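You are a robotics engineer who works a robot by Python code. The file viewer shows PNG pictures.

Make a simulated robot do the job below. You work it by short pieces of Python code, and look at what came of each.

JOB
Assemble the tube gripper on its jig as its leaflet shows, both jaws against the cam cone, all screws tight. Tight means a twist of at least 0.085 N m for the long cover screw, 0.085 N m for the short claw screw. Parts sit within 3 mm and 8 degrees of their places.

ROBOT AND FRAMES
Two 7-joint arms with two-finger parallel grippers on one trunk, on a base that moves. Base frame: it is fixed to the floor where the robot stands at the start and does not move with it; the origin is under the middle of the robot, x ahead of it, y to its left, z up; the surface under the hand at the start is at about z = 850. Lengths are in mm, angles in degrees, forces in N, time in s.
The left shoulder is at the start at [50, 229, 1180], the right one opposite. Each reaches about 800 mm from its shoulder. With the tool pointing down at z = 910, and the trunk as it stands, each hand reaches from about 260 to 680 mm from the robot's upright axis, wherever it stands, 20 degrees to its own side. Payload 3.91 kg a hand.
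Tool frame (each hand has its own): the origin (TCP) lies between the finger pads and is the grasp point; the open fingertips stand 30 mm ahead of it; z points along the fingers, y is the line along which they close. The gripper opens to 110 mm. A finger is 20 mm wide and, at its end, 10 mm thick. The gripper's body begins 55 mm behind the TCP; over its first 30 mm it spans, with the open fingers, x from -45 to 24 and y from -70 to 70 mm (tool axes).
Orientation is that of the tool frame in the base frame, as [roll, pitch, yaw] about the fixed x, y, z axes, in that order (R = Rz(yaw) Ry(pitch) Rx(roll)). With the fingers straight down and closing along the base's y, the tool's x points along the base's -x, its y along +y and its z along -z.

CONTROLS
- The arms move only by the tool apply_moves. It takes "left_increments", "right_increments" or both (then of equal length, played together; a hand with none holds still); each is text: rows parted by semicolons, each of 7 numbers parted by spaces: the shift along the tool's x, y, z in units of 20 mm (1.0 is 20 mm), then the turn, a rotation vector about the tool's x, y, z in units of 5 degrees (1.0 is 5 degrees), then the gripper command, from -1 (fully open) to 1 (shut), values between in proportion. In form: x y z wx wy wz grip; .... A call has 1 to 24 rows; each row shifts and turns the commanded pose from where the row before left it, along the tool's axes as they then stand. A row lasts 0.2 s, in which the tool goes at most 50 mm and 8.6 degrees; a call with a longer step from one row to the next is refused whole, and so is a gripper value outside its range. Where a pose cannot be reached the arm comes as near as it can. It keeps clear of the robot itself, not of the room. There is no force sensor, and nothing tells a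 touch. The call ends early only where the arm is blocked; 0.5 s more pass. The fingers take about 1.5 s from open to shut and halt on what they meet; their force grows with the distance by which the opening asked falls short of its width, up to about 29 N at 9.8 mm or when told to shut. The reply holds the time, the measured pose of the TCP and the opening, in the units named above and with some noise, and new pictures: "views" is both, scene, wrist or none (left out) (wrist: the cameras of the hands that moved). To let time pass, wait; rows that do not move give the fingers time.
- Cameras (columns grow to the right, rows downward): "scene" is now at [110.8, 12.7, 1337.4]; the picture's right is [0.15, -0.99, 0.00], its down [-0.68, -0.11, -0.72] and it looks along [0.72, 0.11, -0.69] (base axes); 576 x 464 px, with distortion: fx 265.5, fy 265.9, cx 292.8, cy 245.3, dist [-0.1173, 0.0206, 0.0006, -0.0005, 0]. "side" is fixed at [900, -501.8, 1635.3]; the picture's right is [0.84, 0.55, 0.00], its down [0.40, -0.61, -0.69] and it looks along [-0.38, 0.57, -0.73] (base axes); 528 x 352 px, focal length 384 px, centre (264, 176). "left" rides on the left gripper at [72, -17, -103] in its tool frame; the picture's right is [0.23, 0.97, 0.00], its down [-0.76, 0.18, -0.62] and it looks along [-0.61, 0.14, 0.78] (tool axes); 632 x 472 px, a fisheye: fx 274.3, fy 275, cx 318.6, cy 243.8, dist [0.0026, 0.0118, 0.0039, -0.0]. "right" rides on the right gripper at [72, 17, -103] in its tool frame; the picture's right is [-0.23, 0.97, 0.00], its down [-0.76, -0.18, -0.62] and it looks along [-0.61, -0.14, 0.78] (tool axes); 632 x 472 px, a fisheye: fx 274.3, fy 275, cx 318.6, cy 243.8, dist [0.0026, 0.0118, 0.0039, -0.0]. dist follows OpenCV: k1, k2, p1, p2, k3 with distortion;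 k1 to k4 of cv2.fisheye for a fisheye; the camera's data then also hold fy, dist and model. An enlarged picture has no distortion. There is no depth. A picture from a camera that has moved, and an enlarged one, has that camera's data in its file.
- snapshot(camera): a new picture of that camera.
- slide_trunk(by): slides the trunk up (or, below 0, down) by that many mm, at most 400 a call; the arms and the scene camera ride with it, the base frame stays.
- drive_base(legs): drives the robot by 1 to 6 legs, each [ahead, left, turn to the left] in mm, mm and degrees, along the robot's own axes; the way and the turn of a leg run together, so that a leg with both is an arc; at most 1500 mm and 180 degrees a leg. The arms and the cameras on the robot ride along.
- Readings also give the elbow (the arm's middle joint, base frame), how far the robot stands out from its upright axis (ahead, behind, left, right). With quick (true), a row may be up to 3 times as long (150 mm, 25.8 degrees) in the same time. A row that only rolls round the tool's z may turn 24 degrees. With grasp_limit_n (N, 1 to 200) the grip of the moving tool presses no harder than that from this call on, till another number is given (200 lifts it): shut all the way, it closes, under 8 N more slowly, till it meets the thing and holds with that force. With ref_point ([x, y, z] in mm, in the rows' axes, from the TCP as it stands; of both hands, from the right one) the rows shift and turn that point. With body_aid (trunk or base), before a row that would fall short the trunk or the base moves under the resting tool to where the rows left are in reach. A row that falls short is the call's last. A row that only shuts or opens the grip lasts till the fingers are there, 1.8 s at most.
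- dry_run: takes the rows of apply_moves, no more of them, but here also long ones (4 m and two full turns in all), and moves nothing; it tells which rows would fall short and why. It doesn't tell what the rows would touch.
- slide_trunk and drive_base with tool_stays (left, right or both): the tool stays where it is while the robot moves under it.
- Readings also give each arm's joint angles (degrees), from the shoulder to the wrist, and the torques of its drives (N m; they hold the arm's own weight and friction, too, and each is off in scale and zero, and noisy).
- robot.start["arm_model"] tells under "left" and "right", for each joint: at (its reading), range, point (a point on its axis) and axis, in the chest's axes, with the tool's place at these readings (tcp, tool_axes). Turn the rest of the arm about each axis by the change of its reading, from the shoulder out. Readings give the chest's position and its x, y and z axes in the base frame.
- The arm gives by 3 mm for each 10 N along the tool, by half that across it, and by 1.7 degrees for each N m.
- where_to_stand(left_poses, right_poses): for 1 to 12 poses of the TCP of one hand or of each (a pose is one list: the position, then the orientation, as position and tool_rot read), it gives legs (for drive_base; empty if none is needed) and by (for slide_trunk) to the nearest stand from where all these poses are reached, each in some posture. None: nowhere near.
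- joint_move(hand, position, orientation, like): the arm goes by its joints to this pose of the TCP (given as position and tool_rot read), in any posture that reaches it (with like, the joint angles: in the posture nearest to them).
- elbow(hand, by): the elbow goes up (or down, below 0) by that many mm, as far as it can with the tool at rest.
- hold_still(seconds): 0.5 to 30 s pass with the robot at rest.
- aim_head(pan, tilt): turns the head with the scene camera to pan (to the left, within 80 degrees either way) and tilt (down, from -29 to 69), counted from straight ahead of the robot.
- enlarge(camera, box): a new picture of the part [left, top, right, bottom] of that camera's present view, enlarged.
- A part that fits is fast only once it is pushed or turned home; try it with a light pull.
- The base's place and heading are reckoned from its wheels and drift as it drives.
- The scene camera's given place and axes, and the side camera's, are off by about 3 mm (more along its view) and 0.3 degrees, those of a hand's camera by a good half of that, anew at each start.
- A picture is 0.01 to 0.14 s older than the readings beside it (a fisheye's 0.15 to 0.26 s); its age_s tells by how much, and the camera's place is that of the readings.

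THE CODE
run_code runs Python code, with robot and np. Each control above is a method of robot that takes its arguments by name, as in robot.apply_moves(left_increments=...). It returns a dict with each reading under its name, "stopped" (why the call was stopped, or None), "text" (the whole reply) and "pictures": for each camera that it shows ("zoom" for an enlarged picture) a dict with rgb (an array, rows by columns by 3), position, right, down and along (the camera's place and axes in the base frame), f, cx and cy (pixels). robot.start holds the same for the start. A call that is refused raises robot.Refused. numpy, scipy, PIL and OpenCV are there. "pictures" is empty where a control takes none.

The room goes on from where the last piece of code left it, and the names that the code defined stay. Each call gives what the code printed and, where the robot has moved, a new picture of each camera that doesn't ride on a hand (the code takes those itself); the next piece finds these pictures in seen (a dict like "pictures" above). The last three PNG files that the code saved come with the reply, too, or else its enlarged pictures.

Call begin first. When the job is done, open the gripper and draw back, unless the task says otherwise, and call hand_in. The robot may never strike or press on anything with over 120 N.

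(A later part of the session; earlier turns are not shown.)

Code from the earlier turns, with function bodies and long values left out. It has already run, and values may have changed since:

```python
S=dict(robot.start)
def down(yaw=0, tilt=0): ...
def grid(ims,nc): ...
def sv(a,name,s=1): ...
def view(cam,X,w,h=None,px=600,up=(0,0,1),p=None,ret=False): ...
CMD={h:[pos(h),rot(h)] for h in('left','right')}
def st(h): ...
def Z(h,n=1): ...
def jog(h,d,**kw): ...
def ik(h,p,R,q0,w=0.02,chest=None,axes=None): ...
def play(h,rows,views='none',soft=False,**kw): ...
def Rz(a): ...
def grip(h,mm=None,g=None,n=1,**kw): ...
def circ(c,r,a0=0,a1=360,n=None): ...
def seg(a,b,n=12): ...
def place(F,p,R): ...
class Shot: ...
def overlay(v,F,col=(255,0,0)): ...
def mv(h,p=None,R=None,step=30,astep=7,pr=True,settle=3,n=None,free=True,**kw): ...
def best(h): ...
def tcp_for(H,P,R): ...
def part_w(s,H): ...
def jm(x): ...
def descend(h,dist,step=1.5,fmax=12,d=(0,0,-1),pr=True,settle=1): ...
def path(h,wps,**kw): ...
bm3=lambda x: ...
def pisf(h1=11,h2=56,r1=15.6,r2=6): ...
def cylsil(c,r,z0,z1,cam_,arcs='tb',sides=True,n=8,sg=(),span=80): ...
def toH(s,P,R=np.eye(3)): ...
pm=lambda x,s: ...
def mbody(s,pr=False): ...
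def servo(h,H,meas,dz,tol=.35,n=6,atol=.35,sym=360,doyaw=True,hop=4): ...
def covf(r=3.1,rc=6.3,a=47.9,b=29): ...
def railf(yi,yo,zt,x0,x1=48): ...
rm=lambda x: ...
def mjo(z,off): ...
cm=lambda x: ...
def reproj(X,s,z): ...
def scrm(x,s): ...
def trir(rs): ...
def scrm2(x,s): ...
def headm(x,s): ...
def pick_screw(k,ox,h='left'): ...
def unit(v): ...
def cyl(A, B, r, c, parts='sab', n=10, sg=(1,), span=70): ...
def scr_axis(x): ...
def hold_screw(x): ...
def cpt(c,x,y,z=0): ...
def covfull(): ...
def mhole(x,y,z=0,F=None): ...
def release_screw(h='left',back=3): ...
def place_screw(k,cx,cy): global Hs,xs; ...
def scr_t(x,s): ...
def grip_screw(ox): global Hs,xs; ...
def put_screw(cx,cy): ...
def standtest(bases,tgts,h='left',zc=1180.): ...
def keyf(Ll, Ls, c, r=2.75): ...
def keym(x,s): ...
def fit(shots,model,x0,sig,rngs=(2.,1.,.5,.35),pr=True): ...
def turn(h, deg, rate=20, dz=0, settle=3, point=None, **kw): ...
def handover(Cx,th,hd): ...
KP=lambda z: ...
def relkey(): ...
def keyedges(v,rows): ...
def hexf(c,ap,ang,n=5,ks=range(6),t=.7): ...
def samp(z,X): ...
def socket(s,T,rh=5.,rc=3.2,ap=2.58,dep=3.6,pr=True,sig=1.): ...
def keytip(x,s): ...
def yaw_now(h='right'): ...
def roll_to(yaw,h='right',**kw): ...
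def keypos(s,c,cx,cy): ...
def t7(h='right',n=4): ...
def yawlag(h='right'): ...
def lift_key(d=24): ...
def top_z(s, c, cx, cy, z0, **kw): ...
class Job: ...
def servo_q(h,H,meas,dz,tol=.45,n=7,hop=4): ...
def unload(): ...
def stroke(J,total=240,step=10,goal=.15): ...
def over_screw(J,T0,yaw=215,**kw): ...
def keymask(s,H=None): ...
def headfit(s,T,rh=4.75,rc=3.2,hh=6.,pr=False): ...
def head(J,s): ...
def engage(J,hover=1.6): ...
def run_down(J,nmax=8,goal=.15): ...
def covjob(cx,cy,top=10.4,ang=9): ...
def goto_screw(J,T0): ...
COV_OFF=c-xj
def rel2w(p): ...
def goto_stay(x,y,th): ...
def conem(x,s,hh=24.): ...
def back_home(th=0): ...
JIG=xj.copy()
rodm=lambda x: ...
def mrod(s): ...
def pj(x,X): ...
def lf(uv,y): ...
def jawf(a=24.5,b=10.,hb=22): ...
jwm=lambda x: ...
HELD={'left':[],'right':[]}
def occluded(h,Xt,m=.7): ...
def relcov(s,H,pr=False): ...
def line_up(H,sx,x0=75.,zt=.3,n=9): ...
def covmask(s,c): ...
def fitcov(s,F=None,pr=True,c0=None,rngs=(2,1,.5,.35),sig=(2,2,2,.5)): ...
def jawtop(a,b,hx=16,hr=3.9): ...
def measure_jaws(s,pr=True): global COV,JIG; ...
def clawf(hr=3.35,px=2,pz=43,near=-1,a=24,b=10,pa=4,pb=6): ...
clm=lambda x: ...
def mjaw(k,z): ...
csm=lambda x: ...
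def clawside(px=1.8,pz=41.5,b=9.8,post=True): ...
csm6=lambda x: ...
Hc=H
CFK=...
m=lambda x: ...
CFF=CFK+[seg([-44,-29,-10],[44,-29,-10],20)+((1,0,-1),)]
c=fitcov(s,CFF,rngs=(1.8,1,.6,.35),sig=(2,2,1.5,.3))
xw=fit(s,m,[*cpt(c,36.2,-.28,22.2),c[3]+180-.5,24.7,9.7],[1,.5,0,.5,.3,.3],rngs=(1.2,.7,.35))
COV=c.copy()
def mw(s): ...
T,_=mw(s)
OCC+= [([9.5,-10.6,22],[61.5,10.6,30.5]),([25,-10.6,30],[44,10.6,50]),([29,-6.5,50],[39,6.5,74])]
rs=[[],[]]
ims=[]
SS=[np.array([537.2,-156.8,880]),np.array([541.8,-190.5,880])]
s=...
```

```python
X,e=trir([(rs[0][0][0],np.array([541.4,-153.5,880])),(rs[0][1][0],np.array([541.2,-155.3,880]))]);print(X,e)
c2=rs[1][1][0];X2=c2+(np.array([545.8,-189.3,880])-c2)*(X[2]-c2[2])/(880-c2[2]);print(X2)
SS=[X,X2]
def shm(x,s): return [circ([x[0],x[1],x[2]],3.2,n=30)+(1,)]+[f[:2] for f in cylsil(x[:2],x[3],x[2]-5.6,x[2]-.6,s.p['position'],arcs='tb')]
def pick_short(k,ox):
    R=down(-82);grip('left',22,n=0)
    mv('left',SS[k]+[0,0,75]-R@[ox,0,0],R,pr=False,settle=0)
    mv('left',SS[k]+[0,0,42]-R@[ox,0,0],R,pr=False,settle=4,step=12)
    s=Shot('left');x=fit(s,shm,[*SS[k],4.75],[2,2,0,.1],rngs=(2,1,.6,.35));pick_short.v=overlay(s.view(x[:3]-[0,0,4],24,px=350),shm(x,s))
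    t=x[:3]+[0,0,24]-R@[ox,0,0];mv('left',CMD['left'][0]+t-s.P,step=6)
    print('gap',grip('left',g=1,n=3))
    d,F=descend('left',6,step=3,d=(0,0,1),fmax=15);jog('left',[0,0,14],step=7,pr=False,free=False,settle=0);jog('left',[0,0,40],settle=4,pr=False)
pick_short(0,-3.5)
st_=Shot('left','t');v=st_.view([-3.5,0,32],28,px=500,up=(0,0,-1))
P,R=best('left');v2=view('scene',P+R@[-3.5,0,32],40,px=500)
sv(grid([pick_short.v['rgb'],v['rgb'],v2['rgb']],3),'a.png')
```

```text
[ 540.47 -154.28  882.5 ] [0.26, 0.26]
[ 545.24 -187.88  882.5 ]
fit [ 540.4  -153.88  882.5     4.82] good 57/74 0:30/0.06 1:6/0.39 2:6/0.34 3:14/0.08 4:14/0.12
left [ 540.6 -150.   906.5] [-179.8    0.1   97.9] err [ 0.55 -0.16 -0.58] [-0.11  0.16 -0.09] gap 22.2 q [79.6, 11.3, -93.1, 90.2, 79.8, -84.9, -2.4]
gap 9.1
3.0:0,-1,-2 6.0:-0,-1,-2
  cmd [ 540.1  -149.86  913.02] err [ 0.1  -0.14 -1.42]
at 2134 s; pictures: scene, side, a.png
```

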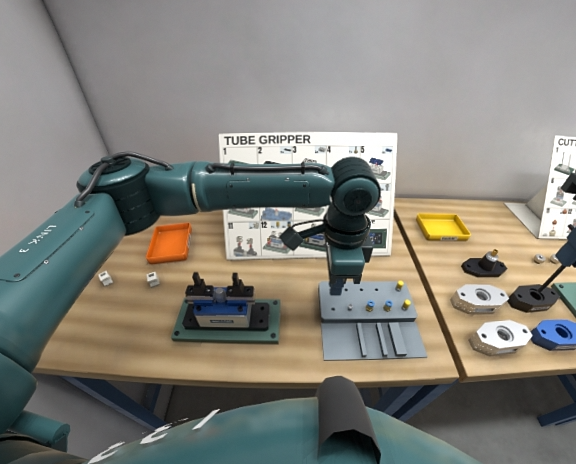

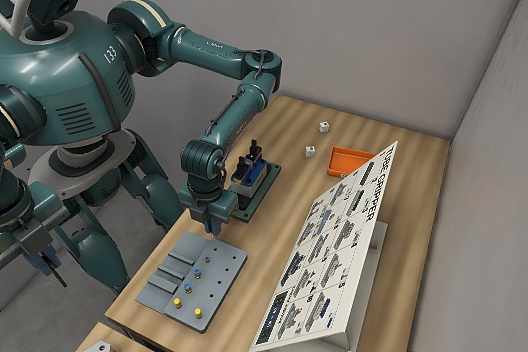

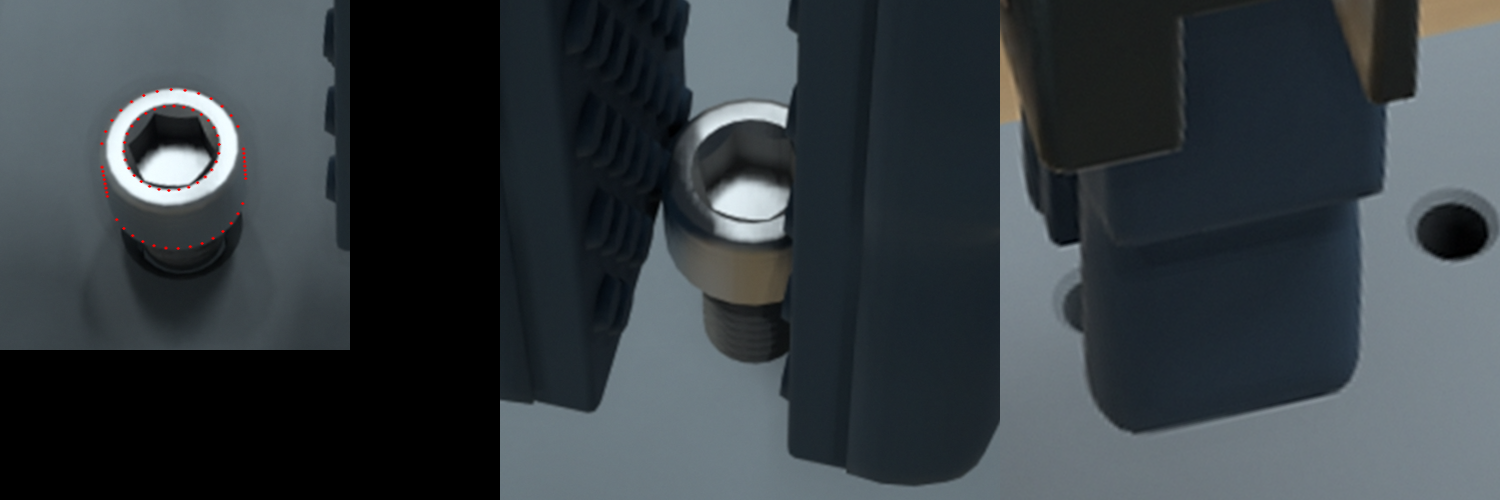

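```python
import inspect, types
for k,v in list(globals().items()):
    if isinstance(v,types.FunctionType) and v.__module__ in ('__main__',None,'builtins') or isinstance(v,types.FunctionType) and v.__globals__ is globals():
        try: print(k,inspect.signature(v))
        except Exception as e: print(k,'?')
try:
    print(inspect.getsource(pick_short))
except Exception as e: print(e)
st()
```

```text
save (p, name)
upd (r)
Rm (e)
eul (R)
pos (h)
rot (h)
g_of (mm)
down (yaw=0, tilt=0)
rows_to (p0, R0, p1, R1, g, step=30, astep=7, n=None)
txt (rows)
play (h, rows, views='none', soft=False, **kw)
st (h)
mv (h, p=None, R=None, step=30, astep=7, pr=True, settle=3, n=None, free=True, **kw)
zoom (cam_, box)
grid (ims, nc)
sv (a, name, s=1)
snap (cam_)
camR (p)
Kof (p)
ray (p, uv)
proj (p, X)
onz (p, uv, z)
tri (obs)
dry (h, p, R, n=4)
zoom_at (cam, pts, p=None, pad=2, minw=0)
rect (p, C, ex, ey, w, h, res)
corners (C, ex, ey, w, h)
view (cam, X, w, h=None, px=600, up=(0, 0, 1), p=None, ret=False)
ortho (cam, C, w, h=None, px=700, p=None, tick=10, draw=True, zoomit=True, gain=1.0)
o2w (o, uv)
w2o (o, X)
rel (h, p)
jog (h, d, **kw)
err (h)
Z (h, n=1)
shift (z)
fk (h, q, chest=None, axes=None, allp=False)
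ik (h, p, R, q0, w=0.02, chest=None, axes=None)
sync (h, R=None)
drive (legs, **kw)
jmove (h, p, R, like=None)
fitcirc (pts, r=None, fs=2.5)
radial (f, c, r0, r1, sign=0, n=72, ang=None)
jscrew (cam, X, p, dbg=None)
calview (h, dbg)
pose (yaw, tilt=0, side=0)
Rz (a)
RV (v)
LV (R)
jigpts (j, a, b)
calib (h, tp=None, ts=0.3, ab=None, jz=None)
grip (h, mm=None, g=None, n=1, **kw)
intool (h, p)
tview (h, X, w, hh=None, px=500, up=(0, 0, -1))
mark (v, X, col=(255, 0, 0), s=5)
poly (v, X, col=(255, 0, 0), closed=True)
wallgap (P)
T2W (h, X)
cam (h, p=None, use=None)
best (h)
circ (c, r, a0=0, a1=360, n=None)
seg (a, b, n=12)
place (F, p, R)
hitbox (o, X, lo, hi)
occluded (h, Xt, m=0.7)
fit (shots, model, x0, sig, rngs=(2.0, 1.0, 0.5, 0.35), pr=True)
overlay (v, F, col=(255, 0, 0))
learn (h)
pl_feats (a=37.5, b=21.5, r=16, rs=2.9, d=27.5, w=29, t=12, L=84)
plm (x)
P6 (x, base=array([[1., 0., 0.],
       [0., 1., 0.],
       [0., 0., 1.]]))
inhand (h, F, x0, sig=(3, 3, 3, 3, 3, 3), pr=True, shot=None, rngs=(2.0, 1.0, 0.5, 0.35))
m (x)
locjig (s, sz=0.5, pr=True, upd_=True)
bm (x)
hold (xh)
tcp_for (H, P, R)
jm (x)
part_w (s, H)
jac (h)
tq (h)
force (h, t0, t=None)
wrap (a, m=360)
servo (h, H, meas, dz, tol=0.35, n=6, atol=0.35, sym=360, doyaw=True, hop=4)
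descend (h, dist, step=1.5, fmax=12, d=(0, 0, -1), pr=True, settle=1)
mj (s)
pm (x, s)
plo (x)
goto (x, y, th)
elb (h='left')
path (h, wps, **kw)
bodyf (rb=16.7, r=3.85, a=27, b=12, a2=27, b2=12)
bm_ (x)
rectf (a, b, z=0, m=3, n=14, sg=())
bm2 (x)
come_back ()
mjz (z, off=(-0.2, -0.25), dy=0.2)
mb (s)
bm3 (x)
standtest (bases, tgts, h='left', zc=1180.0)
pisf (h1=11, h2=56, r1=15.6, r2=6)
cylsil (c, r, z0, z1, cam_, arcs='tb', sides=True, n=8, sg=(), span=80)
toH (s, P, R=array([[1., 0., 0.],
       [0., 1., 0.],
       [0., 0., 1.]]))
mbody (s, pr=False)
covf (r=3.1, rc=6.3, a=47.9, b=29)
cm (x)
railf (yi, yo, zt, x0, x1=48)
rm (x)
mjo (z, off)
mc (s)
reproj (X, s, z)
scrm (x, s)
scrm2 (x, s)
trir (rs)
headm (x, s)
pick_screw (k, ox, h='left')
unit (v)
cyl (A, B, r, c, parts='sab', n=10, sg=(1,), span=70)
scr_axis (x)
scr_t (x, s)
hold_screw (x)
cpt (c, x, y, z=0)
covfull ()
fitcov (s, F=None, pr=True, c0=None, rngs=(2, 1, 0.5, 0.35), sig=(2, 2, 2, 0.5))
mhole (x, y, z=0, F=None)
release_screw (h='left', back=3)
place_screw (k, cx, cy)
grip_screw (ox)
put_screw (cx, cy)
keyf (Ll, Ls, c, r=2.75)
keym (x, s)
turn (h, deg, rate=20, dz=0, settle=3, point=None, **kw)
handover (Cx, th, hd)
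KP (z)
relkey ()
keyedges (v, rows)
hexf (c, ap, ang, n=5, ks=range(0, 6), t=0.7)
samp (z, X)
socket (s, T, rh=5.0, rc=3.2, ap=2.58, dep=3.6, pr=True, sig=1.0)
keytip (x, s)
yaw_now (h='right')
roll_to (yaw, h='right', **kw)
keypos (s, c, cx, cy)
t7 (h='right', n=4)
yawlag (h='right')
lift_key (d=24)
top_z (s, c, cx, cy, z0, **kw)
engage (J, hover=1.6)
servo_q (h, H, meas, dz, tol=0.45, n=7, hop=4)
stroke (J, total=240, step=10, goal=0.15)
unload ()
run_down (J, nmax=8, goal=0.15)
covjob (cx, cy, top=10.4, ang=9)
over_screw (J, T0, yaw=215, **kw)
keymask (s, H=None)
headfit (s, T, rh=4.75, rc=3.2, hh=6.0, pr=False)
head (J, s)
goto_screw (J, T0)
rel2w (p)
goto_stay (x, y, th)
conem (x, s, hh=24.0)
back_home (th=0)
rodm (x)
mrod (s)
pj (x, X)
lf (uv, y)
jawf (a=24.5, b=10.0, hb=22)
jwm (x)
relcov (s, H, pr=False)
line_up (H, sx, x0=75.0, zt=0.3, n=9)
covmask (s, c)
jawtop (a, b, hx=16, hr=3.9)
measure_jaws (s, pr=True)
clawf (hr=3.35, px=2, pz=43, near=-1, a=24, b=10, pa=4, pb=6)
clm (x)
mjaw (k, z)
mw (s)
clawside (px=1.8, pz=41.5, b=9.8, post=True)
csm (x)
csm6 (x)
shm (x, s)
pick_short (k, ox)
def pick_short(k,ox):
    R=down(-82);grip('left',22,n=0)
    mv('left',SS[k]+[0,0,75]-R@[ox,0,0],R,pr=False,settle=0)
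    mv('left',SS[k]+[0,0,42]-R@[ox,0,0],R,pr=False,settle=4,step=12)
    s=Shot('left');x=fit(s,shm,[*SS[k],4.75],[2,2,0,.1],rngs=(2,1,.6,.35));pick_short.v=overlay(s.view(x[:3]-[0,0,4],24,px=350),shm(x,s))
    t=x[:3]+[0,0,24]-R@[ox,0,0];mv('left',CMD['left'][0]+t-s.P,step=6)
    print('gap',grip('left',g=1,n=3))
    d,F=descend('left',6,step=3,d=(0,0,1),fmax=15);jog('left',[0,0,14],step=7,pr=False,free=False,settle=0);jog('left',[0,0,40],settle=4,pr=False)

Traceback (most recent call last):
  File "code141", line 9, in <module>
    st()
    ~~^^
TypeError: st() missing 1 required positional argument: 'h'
at 2134 s; pictures: none, as the robot has not moved
```

```python
st('left')
```

```text
left [ 540.1 -150.4  966.6] [-179.8    0.1   97.9] err [-0.   -0.49 -0.38] [-0.09  0.13 -0.07] gap 9.1 q [85.9, 11.9, -89.5, 92.5, 86.0, -89.8, -1.4]
at 2134 s; pictures: none, as the robot has not moved
```

```python
s=Shot('left','t');v=s.view([-3.5,0,32],36,px=500,gain=1.6,up=(0,0,-1));sv(v,'a.png')
```

```text
at 2134 s; pictures: a.png
```

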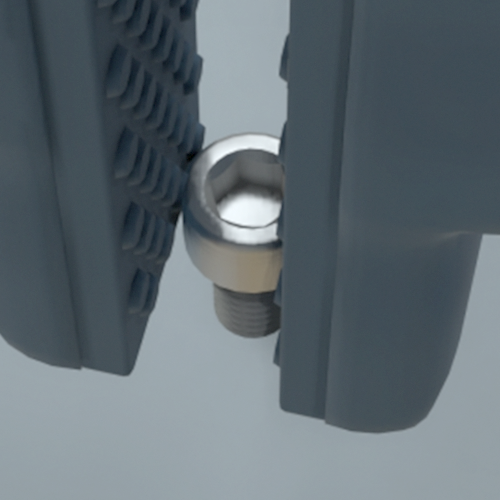

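```python
def scr_s(x,s):
    A=x[:3];u=scr_axis(x);c=s.p['position']
    return cyl(A+u*.6,A+u*5.8,x[7],c,'a',span=50)+cyl(A+u*.6,A+u*5.8,x[7],c,'b',span=60,sg=())+cyl(A+u*12,A+u*(x[5]-.8),x[6],c,'sb',sg=())+[circ(A,3.2,n=24)]
st_=Shot('left','t');vs=[]
for L in (16,18):
    xs=fit(st_,scr_s,[-3.5,0,23.7,0,0,L,2.96,4.87],[2,1,0,.01,.01,3,.1,.1],rngs=(2,1,.6,.35))
    v=st_.view([-3.5,0,32],26,px=450,gain=1.6,up=(0,0,-1));overlay(v,scr_s(xs,st_));vs.append(v['rgb'])
sv(grid(vs,2),'a.png')
```

```text
fit [-3.7  -0.13 23.7   0.   -0.   17.43  2.92  4.97] good 41/70 0:7/0.01 1:7/0.07 3:10/0.01 4:7/0.02 5:14/0.08
fit [-3.7  -0.13 23.7  -0.   -0.   17.44  2.92  4.97] good 41/70 0:7/0.01 1:7/0.07 3:10/0.01 4:7/0.02 5:14/0.07
at 2134 s; pictures: a.png
```

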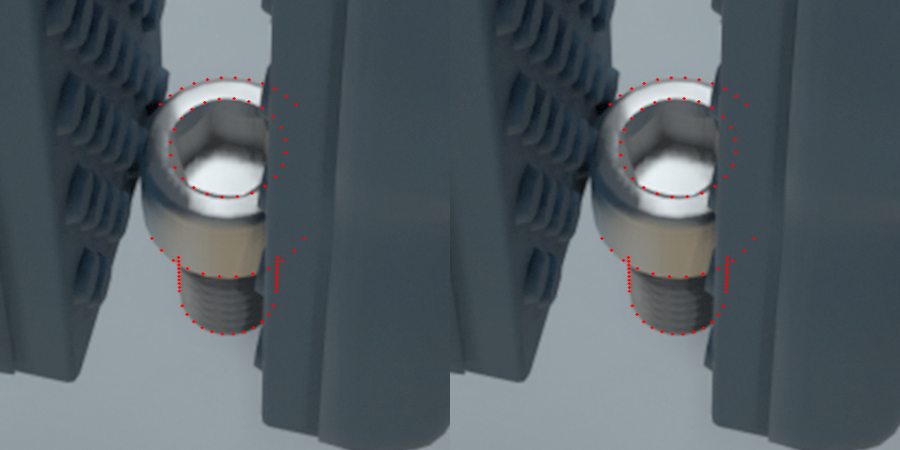

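```python
xs[5]=17.7;Hs=hold_screw(xs);print(Hs)
HELD['left']=[([-9,-5.2,23],[1.5,5.2,30]),([-7,-3.3,30],[-.4,3.3,42])]
T=cpt(COV,-51,0,30.3);R=down(-81)
P1=T+[0,0,26]-R@Hs[0];print(P1)
path('left',[([540,-150,1075],R),([P1[0],P1[1],1075],R),(P1,R)],settle=2)
play('left',Z('left',3))
s=Shot('left');v=s.view(T+[0,0,10],70,px=600,gain=1.4);sv(v,'a.png')
```

```text
(array([-3.7 , -0.13, 41.4 ]), array([[-1., -0.,  0.],
       [ 0.,  1.,  0.],
       [-0.,  0., -1.]]))
[ 480.85  109.42 1027.09]
left [ 480.4  109.6 1026.2] [180.    0.1  99. ] err [-0.45  0.18 -0.89] [-0.1  -0.02 -0.  ] gap 9.1 q [87.8, 62.5, -80.0, 125.1, 93.9, -97.0, -18.2]
  elbow [326.3, 366.1, 1179.1] wall gap 121
at 2139 s; pictures: scene, side, a.png
```

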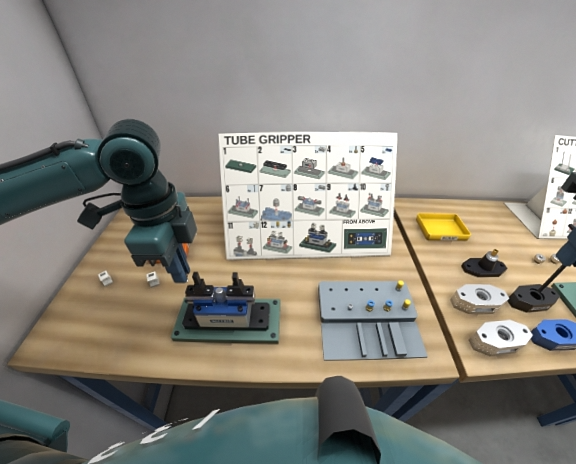

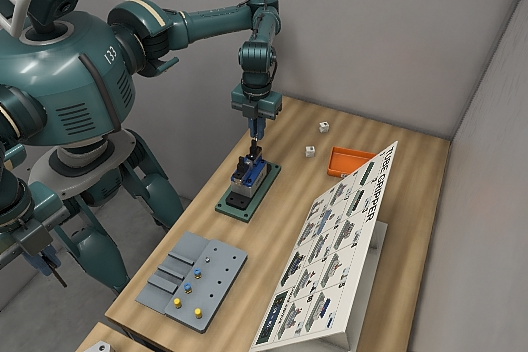

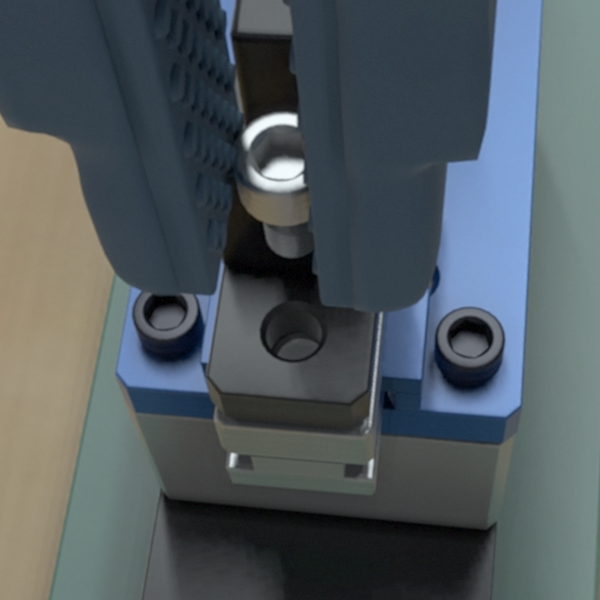

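```python
def footf(sx,hr=3.6,b=10,e=8.7):
    # claw foot top, origin at outer hole, x along the cover's x
    return [circ([0,0,-.3],hr,n=30),seg([sx*(e-3),b,-.2],[-sx*5,b,-.2],8),seg([sx*(e-3),-b,-.2],[-sx*5,-b,-.2],8),seg([sx*e,b-3,-.2],[sx*e,-b+3,-.2],8)]
xj=fit(s,jm,JIG,[4,4,3,1],rngs=(3,1.5,.7,.35));c=fitcov(s,CFK,c0=xj+COV_OFF,sig=(1,1,.5,.3))
T=cpt(c,-51,0,30.3)
m=lambda x:place(footf(-1,x[3],x[4],x[5]),x[:3],c[3])
x=fit(s,m,[*T,3.6,10,8.7],[1.5,1.5,0,.3,.3,.7],rngs=(1.5,.8,.4));print((x[:3]-c[:3])@Rz(c[3]))
v=overlay(s.view(T,34,px=600,gain=2),m(x));sv(v,'a.png');print(part_w(s,Hs)[0]-x[:3])
```

```text
fit [490.31  56.11 865.13   8.42] good 60/60 0:20/0.00 1:20/0.00 2:20/0.02
fit [490.6   54.8  928.69 -80.62] good 75/131 
fit [482.97 105.06 958.99   4.18   9.98   8.83] good 41/54 0:27/0.02 1:6/0.04 2:6/0.29 3:8/0.02
[-50.84   0.66  30.3 ]
[-1.82  0.57 26.05]
at 2139 s; pictures: a.png
```

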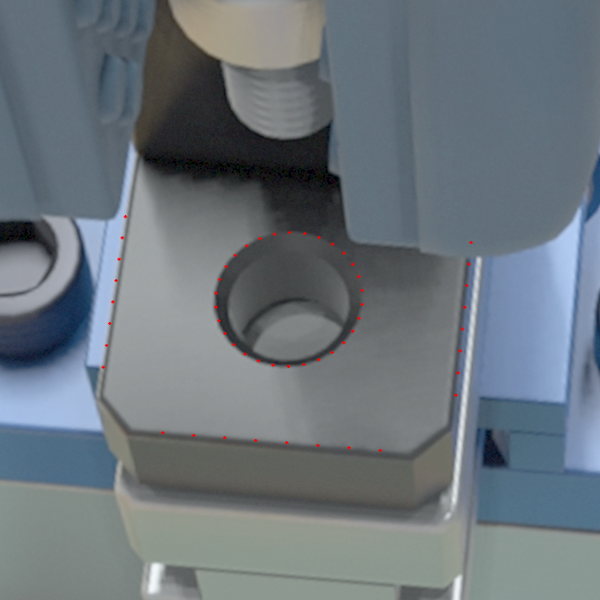

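```python
COV=c.copy();JIG=xj.copy()
def mfoot(sx,cx):
    def f(s):
        c=fitcov(s,CFK,pr=False,rngs=(2,1,.6,.35),sig=(2,2,1,.3));T=cpt(c,cx,0.3,30.3)
        m=lambda x:place(footf(sx,4.15,9.8,8.8),x[:3],c[3]);x=fit(s,m,T,[1,1,0],rngs=(1.2,.7,.4),pr=False);f.m=m(x);f.c=c
        print('   hole in cover',((x[:3]-c[:3])@Rz(c[3])).round(2),fit.good,c.round(1))
        return x,c[3]+90
    return f
ML=mfoot(-1,-51)
servo('left',Hs,ML,14,tol=.6,doyaw=False,n=3)
d,F=descend('left',10,step=2.5,fmax=6)
play('left',Z('left',2))
servo('left',Hs,ML,3,tol=.45,doyaw=False,hop=3)
v=overlay(servo.s.view(servo.T+[0,0,5],40,px=600,gain=2),ML.m);sv(v,'a.png')
```

```text
hole in cover [-50.87   0.76  30.3 ] 41 [490.6  54.8 928.8 -80.6]
  servo [  1.88  -0.49 -11.95] 0.0
   hole in cover [-50.92   0.66  30.3 ] 17 [490.1  54.  928.8 -80.7]
  servo [-0.71 -0.63  0.24] 0.0
   hole in cover [-50.96   0.7   30.3 ] 21 [489.4  54.4 929.  -80.7]
  servo [0.03 0.45 0.03] 0.0
2.5:0,0,3 5.0:1,1,3 7.5:-0,0,2 10.0:1,0,3
  cmd [ 482.23  108.49 1005.14] err [ 0.07  0.01 -0.14]
   hole in cover [-51.02   0.62  30.3 ] 12 [490.5  53.8 929.  -80.7]
  servo [ 0.01  0.09 -0.87] 0.0
at 2145 s; pictures: scene, side, a.png
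```

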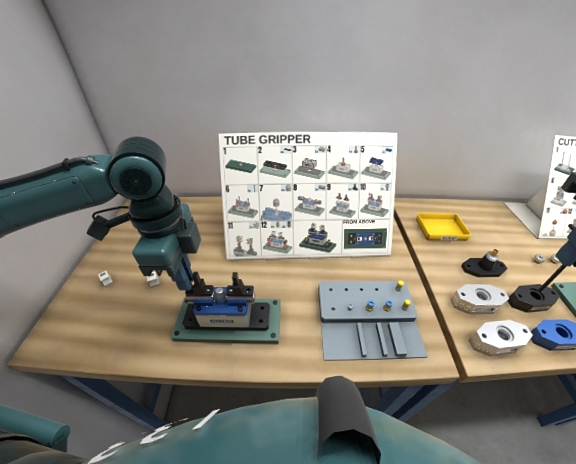

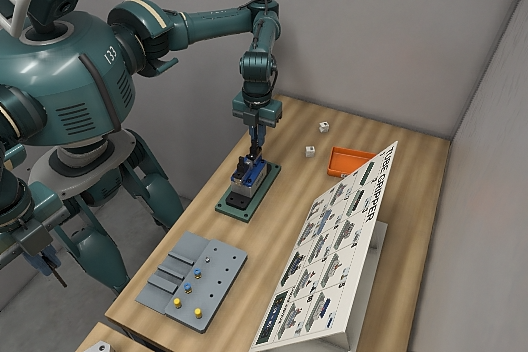

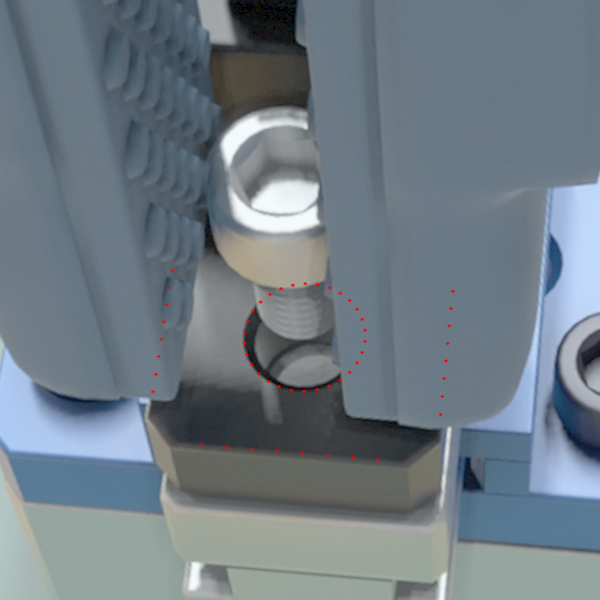

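```python
d,F=descend('left',16,step=1,fmax=7)
s=Shot('left');T,_=ML(s);print('tip',part_w(s,Hs)[0]-T)
v=overlay(s.view(T+[0,0,5],40,px=600,gain=2),ML.m);sv(v,'a.png')
```

```text
1.0:2,1,0 2.0:3,2,0 3.0:2,1,1 4.0:3,1,1 5.0:2,1,-1 6.0:2,1,-1 7.0:2,1,-1 8.0:1,1,1 9.0:1,3,-0 10.0:1,2,0 11.0:1,2,2 12.0:2,2,6 13.0:1,2,6 14.0:-1,3,10 CONTACT
  cmd [482.23 108.49 991.14] err [-1.23 -0.59  3.06]
   hole in cover [-49.79  -0.02  30.3 ] 5 [489.2  53.5 929.1 -80.6]
tip [ 0.04  0.84 -6.23]
at 2152 s; pictures: scene, side, a.png
```

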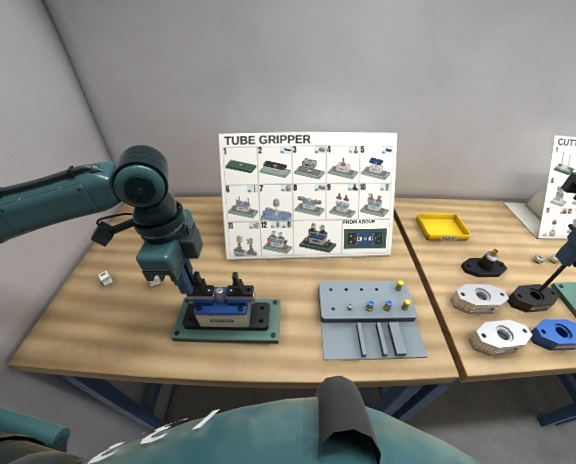

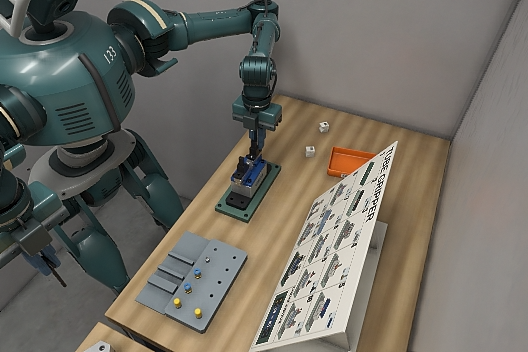

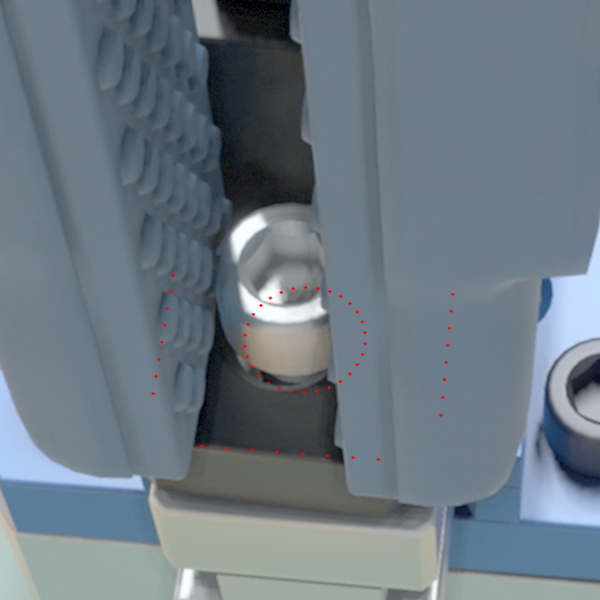

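```python
jog('left',[0,0,2.5],free=False,pr=False);grip('left',20,n=1);HELD['left']=[]
jog('left',[0,3,20],step=7,free=False,pr=False,settle=0);jog('left',[0,0,22],pr=False,settle=4)
s=Shot('left');c=fitcov(s,CFK);T=cpt(c,-51,.6,30.3)
x=fit(s,shm,[*(T+[0,0,10.5]),4.85],[1.5,1.5,0,.1],rngs=(2,1,.6,.35));print((x[:3]-c[:3])@Rz(c[3]))
v=overlay(s.view(T+[0,0,5],40,px=500,gain=1.6),shm(x,s));v2=view('scene',T+[0,0,5],50,50,500);sv(grid([v['rgb'],v2 if isinstance(v2,np.ndarray) else v2['rgb']],2),'a.png')
```

```text
fit [490.01  54.47 928.05 -80.69] good 79/131 
fit [482.08 104.2  968.85   4.92] good 59/74 0:30/0.04 1:8/0.17 2:8/0.47 3:14/0.07 4:14/0.07
[-50.35   0.22  40.8 ]
at 2156 s; pictures: scene, side, a.png
```

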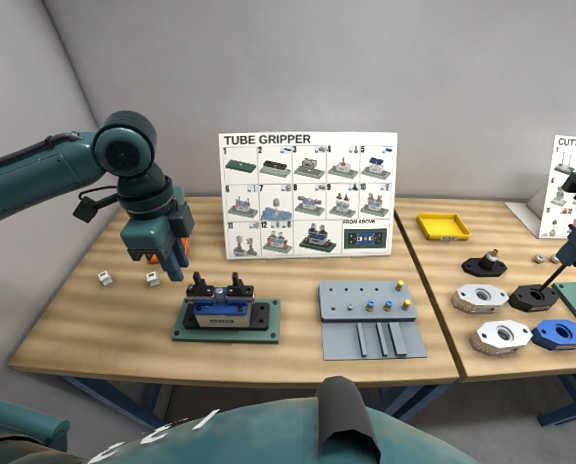

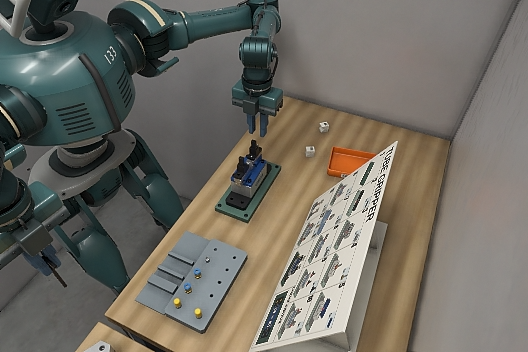

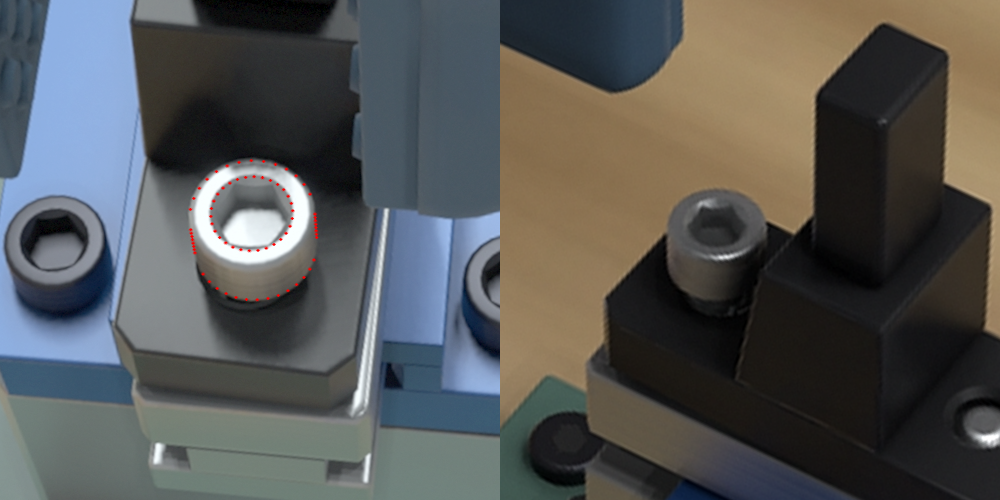

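```python
COV=c.copy()
am=robot.start['arm_model']['left'];print([ (j['range']) for j in (am['joints'] if 'joints' in am else am)] if not isinstance(am,dict) or 'joints' in am else am.keys())
mv('left',[500,60,1080],pr=False)
T=cpt(COV,52,0,30.3)
for yaw in(90,99):
    R=down(yaw);q=ik('left',T+[0,0,45],R,np.array(S['left_joints'] if 'left_joints' in S else [87,50,-80,120,93,-97,150]))
    print(yaw,q)
print([k for k in S])
```

```text
dict_keys(['at', 'range', 'point', 'axis', 'slides', 'tcp', 'tool_axes'])
90 (array([ 84.98,  41.16, -82.76, 118.22,  88.52, -95.24, 166.84]), np.float64(0.0025233136296435145))
99 (array([ 120.46,   34.38, -123.56,  118.21,  106.3 ,  -65.95,  172.  ]), np.float64(0.06153563358813311))
['stopped', 'text', 'time_s', 'left_position', 'left_tool_rot', 'left_finger_gap', 'left_joint angles', 'left_joint torques', 'left_elbow', 'right_position', 'right_tool_rot', 'right_finger_gap', 'right_joint angles', 'right_joint torques', 'right_elbow', 'trunk travel left (down, up)', 'robot x, y, heading', 'stands out', 'chest position', 'chest axes', 'head pan, tilt', 'pictures', 'arm_model', "right joints allow a turn about the tool's z of", 'left hand out of reach, approached as far as the arm can', "left joints allow a turn about the tool's z of", 'right hand out of reach, approached as far as the arm can', 'stopped in leg 1']
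at 2157 s; pictures: scene, side
```

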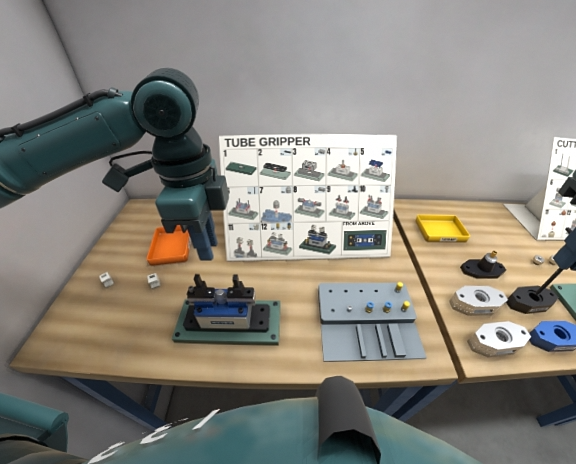

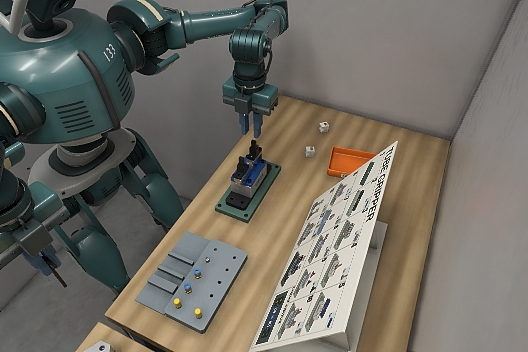

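```python
mv('left',[540,-150,1075],down(-82),pr=False,settle=0)
pick_short(1,-4.5)
def grip_short(ox):
    global xs,Hs
    st_=Shot('left','t')
    xs=fit(st_,scr_s,[ox,0,23.7,0,0,17.6,2.96,4.87],[2,1,0,.01,.01,1.5,.1,.1],rngs=(2,1,.6,.35))
    v=st_.view([ox,0,32],26,px=350,gain=1.6,up=(0,0,-1));overlay(v,scr_s(xs,st_));grip_short.v=v['rgb'];xs[5]=17.7;Hs=hold_screw(xs)
    HELD['left']=[([xs[0]-5.2,-5.2,23],[xs[0]+5.2,5.2,30]),([xs[0]-3.3,-3.3,30],[xs[0]+3.3,3.3,42])]
grip_short(-4.5);st('left')
sv(grid([pick_short.v['rgb'],grip_short.v],2),'a.png')
```

```text
fit [ 545.15 -187.95  882.5     4.79] good 52/74 0:30/0.04 1:5/0.46 2:7/0.39 3:14/0.06 4:14/0.14
left [ 545.9 -183.2  905.5] [179.9  -0.1  98.1] err [ 1.89 -0.61 -1.07] [ 0.1  -0.08  0.09] gap 21.6 q [79.5, 5.1, -92.9, 83.8, 79.9, -85.3, -2.4]
gap 8.9
3.0:1,-1,-0 6.0:0,-0,-1
  cmd [ 544.2  -182.65  912.46] err [-0.2  -0.55  0.24]
fit [-5.01 -0.01 23.7   0.    0.   17.22  2.97  4.96] good 43/70 0:6/0.04 1:7/0.05 3:10/0.01 4:7/0.01 5:14/0.03
left [ 544.6 -182.8  966.3] [179.9  -0.1  98.1] err [ 0.36 -0.13 -0.15] [ 0.08 -0.06  0.07] gap 8.9 q [84.5, 5.4, -88.1, 85.8, 84.3, -91.2, -1.6]
at 2169 s; pictures: scene, side, a.png
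```

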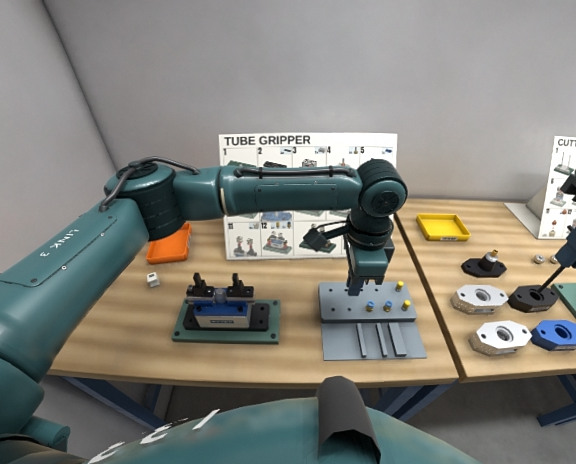

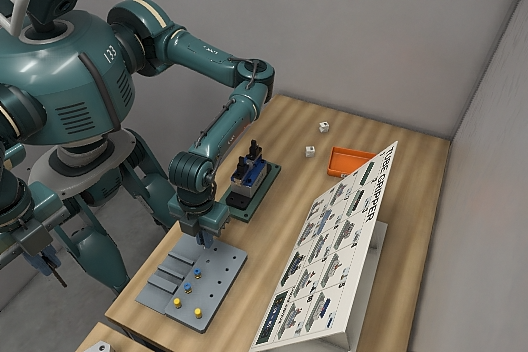

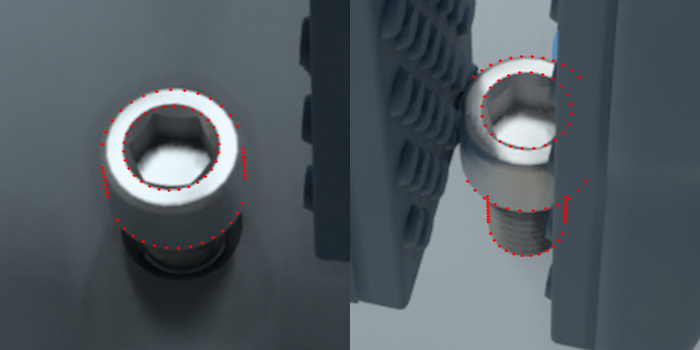

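```python
T=cpt(COV,52,0,30.3);R=down(90)
P1=T+[0,0,26]-R@Hs[0];print(P1)
path('left',[([540,-150,1075],down(-82)),([P1[0],P1[1]-20,1075],down(0)),([P1[0],P1[1],1075],R),(P1,R)],settle=2)
play('left',Z('left',3))
s=Shot('left');MR=mfoot(1,52);T,_=MR(s);print(part_w(s,Hs)[0]-T);v=overlay(s.view(T+[0,0,10],60,px=600,gain=1.6),MR.m);sv(v,'a.png')
```

```text
[ 498.41   -1.86 1025.75]
left [ 495.1   -2.2 1025.5] [180.    0.1 -90.1] err [-3.31 -0.34 -0.25] [ 0.1 -0.  -0.1] gap 8.9 q [92.3, 40.5, -85.6, 118.1, 94.3, -94.5, 167.8]
  elbow [415.8, 286.4, 1192.4] wall gap 212
   hole in cover [52.62 -0.71 30.3 ] 26 [488.2  55.8 928.9 -80.7]
[-0.86 -0.89 25.48]
at 2178 s; pictures: scene, side, a.png
```

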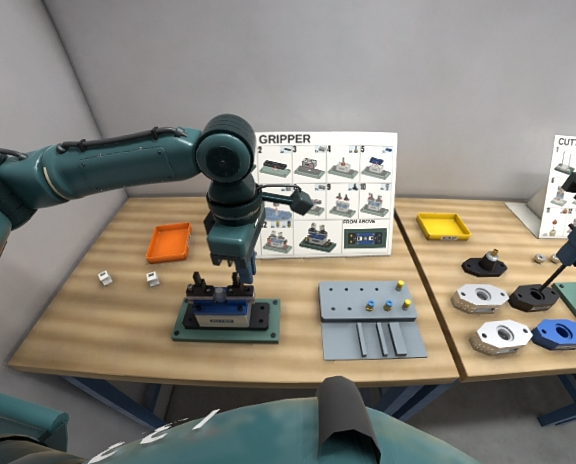

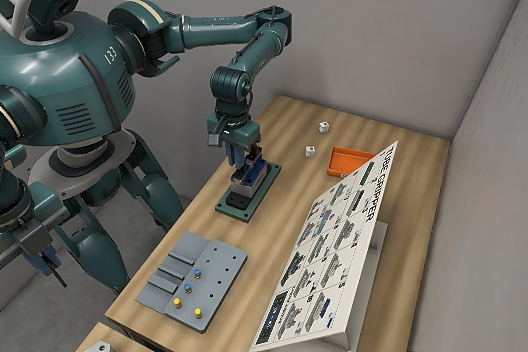

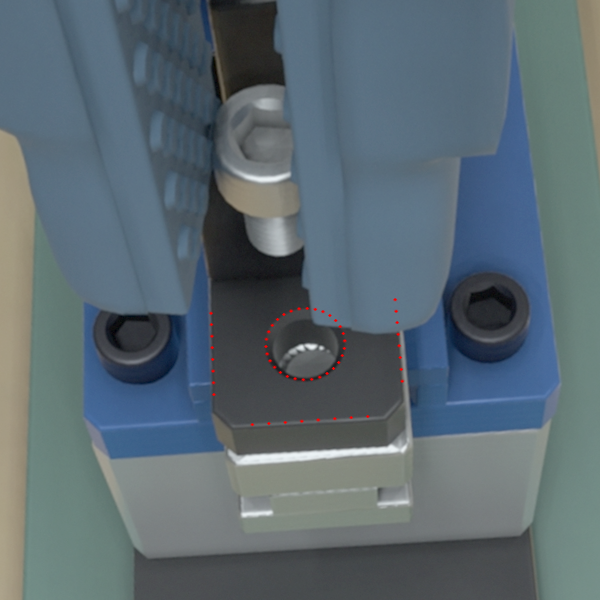

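```python
def mfoot(sx,cx,cy,sg=1):
    def f(s):
        c=fitcov(s,CFK,pr=False,rngs=(2,1,.6,.35),sig=(2,2,1,.3));T=cpt(c,cx,cy,30.3)
        m=lambda x:place(footf(sx,4.15,9.8,8.8),x[:3],c[3]);x=fit(s,m,T,[sg,sg,0],rngs=(1.,.7,.4),pr=False);f.m=m(x);f.c=c
        print('   hole in cover',((x[:3]-c[:3])@Rz(c[3])).round(2),fit.good,c.round(1))
        return x,c[3]+90
    return f
MR=mfoot(1,52.6,-.6,.5)
servo('left',Hs,MR,14,tol=.6,doyaw=False,n=3)
d,F=descend('left',10,step=2.5,fmax=6)
play('left',Z('left',2))
servo('left',Hs,MR,3,tol=.45,doyaw=False,hop=3)
v=overlay(servo.s.view(servo.T+[0,0,5],40,px=600,gain=2),MR.m);sv(v,'a.png')
```

```text
hole in cover [52.66 -0.71 30.3 ] 24 [488.2  55.8 928.9 -80.7]
  servo [  0.85   0.86 -11.49] 0.0
   hole in cover [53.01 -0.62 30.3 ] 16 [488.7  52.1 928.6 -80.7]
  servo [ 0.12 -3.94  0.26] 0.0
   hole in cover [52.96 -0.66 30.3 ] 17 [490.3  51.8 929.2 -80.8]
  servo [-0.61 -1.06  0.85] 0.0
2.5:0,-0,0 5.0:-1,-0,1 7.5:-0,-1,-1 10.0:-1,-0,2
  cmd [ 499.38   -4.94 1004.26] err [0.02 0.04 0.94]
   hole in cover [52.7  -0.75 30.3 ] 7 [490.2  52.1 928.2 -80.7]
  servo [-0.66 -0.45 -1.52] 0.0
   hole in cover [52.9 -0.6 30.3] 5 [488.8  56.6 928.3 -80.7]
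  servo [-0.97  5.45  0.18] 0.0
   hole in cover [52.9  -0.18 30.3 ] 12 [488.8  56.1 928.5 -80.7]
  servo [ 0.39 -1.44  1.1 ] 0.0
   hole in cover [52.04 -0.76 30.3 ] 11 [489.7  51.9 929.3 -80.7]
  servo [ 0.2  -3.12  0.17] 0.0
   hole in cover [52.86 -0.6  30.3 ] 4 [488.9  56.7 928.2 -80.7]
  servo [-0.65  4.38 -1.16] 0.0
   hole in cover [52.07 -0.78 30.3 ] 10 [489.9  51.8 929.2 -80.7]
  servo [ 0.42 -4.16  1.15] 0.0
at 2189 s; pictures: scene, side, a.png
```

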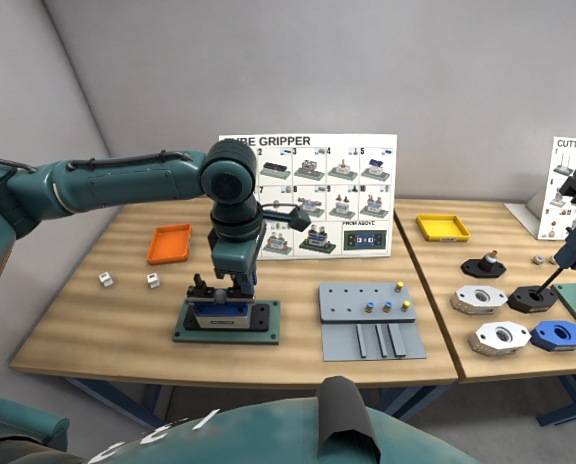

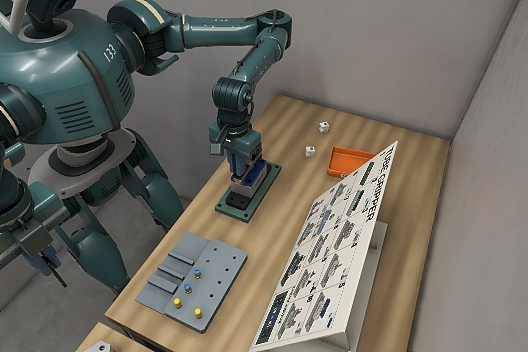

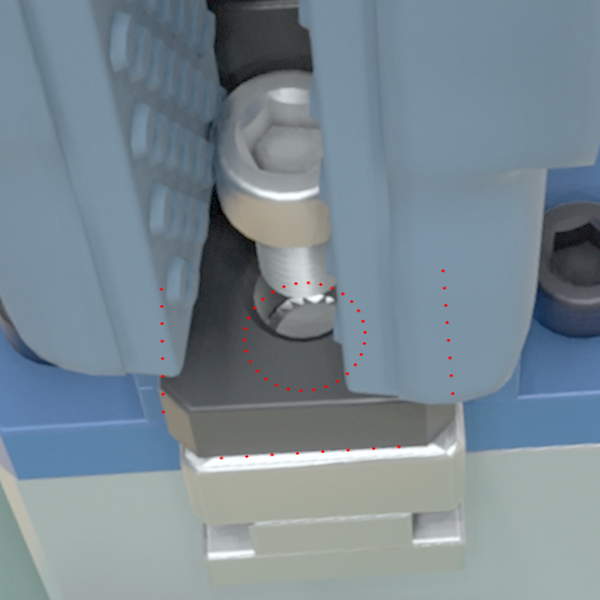

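```python
st('left')
s=Shot('left');c=fitcov(s,CFK,c0=np.array([489,56,928.7,-80.7]),rngs=(1.2,.7,.35),sig=(1,1,.5,.3));T=cpt(c,52.6,-.6,30.3)
def foot2(sx,e=8.8,b=9.8):
    return [circ([0,0,-.9],3.3,n=30),seg([sx*(e-2.5),b,-.2],[-sx*5,b,-.2],8),seg([sx*(e-2.5),-b,-.2],[-sx*5,-b,-.2],8),seg([sx*e,b-3,-.2],[sx*e,-b+3,-.2],12),seg([sx*e,b-3,-7.8],[sx*e,-b+3,-7.8],12),
      seg([sx*(e-1.6),b-.3,-.2],[sx*(e-.3),b-1.6,-.2],3),seg([sx*(e-1.6),-b+.3,-.2],[sx*(e-.3),-b+1.6,-.2],3)]
m=lambda x:place(foot2(1),x[:3],c[3]);x=fit(s,m,T,[1,1,0],rngs=(1.5,.8,.4));print((x[:3]-c[:3])@Rz(c[3]),part_w(s,Hs)[0]-x)
v=overlay(s.view(T+[0,0,0],70,px=800,gain=1.6),m(x)+place(CFK,c[:3],c[3]));sv(v,'a.png')
```

```text
left [ 497.7   -0.5 1002.4] [180.    0.1 -90.1] err [ 0.02 -0.38 -0.28] [ 0.1 -0.  -0.1] gap 8.9 q [89.2, 40.9, -87.7, 118.4, 90.2, -92.0, 167.4]
fit [489.13  56.58 929.08 -80.75] good 24/66 0:8/0.01 1:2/0.10 18:5/0.01 19:5/0.01 25:5/0.07
fit [496.86   3.82 959.38] good 21/57 0:8/0.01 3:7/0.33 4:12/0.04 6:2/0.16
[53.31 -0.85 30.3 ] [0.25 0.65 1.97]
at 2189 s; pictures: a.png
```

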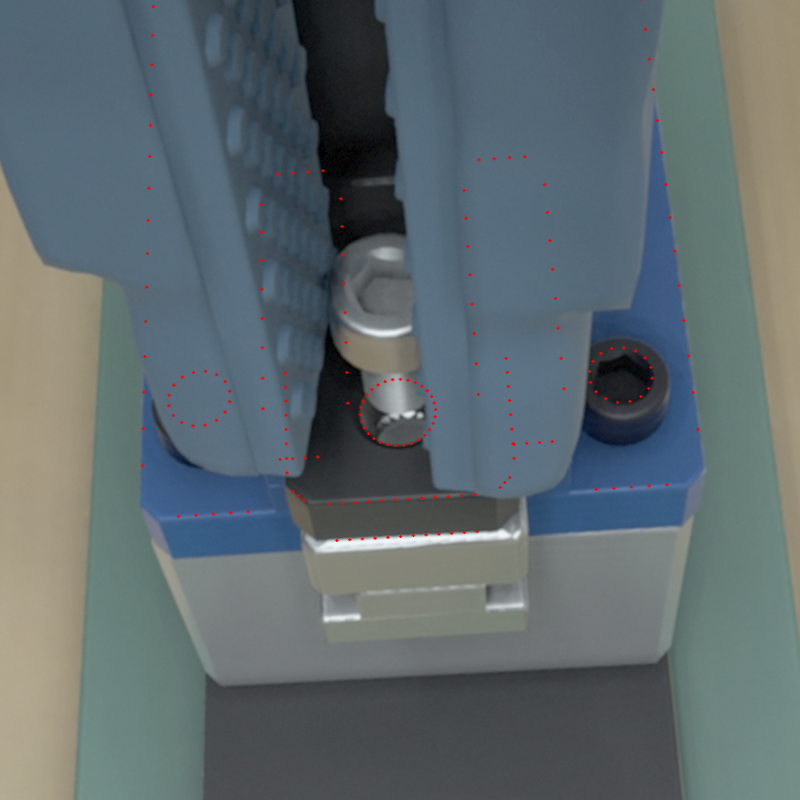

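```python
jog('left',[-.2,-.55,0],pr=False,free=False)
d,F=descend('left',14,step=1,fmax=7)
s=Shot('left');c=fitcov(s,CFK,c0=np.array([489,56,928.7,-80.7]),rngs=(1.2,.7,.35),sig=(1,1,.5,.3));T=cpt(c,53,-.7,30.3);print('tip',part_w(s,Hs)[0]-T)
v=s.view(T+[0,0,5],40,px=600,gain=2);sv(v,'a.png')
```

```text
1.0:0,-0,2 2.0:-1,-0,0 3.0:0,-0,-0 4.0:0,-1,1 5.0:-1,0,-0 6.0:-1,0,2 7.0:0,-0,-0 8.0:1,-1,-1 9.0:1,0,2 10.0:-1,0,2 11.0:1,2,4 12.0:1,1,9 CONTACT
  cmd [497.48  -0.67 990.68] err [-0.08 -0.43  2.92]
fit [488.62  56.54 929.13 -80.66] good 17/61 0:8/0.01 1:2/0.11 18:5/0.03 25:3/0.05
tip [ 0.21  0.55 -6.39]
at 2196 s; pictures: scene, side, a.png
```

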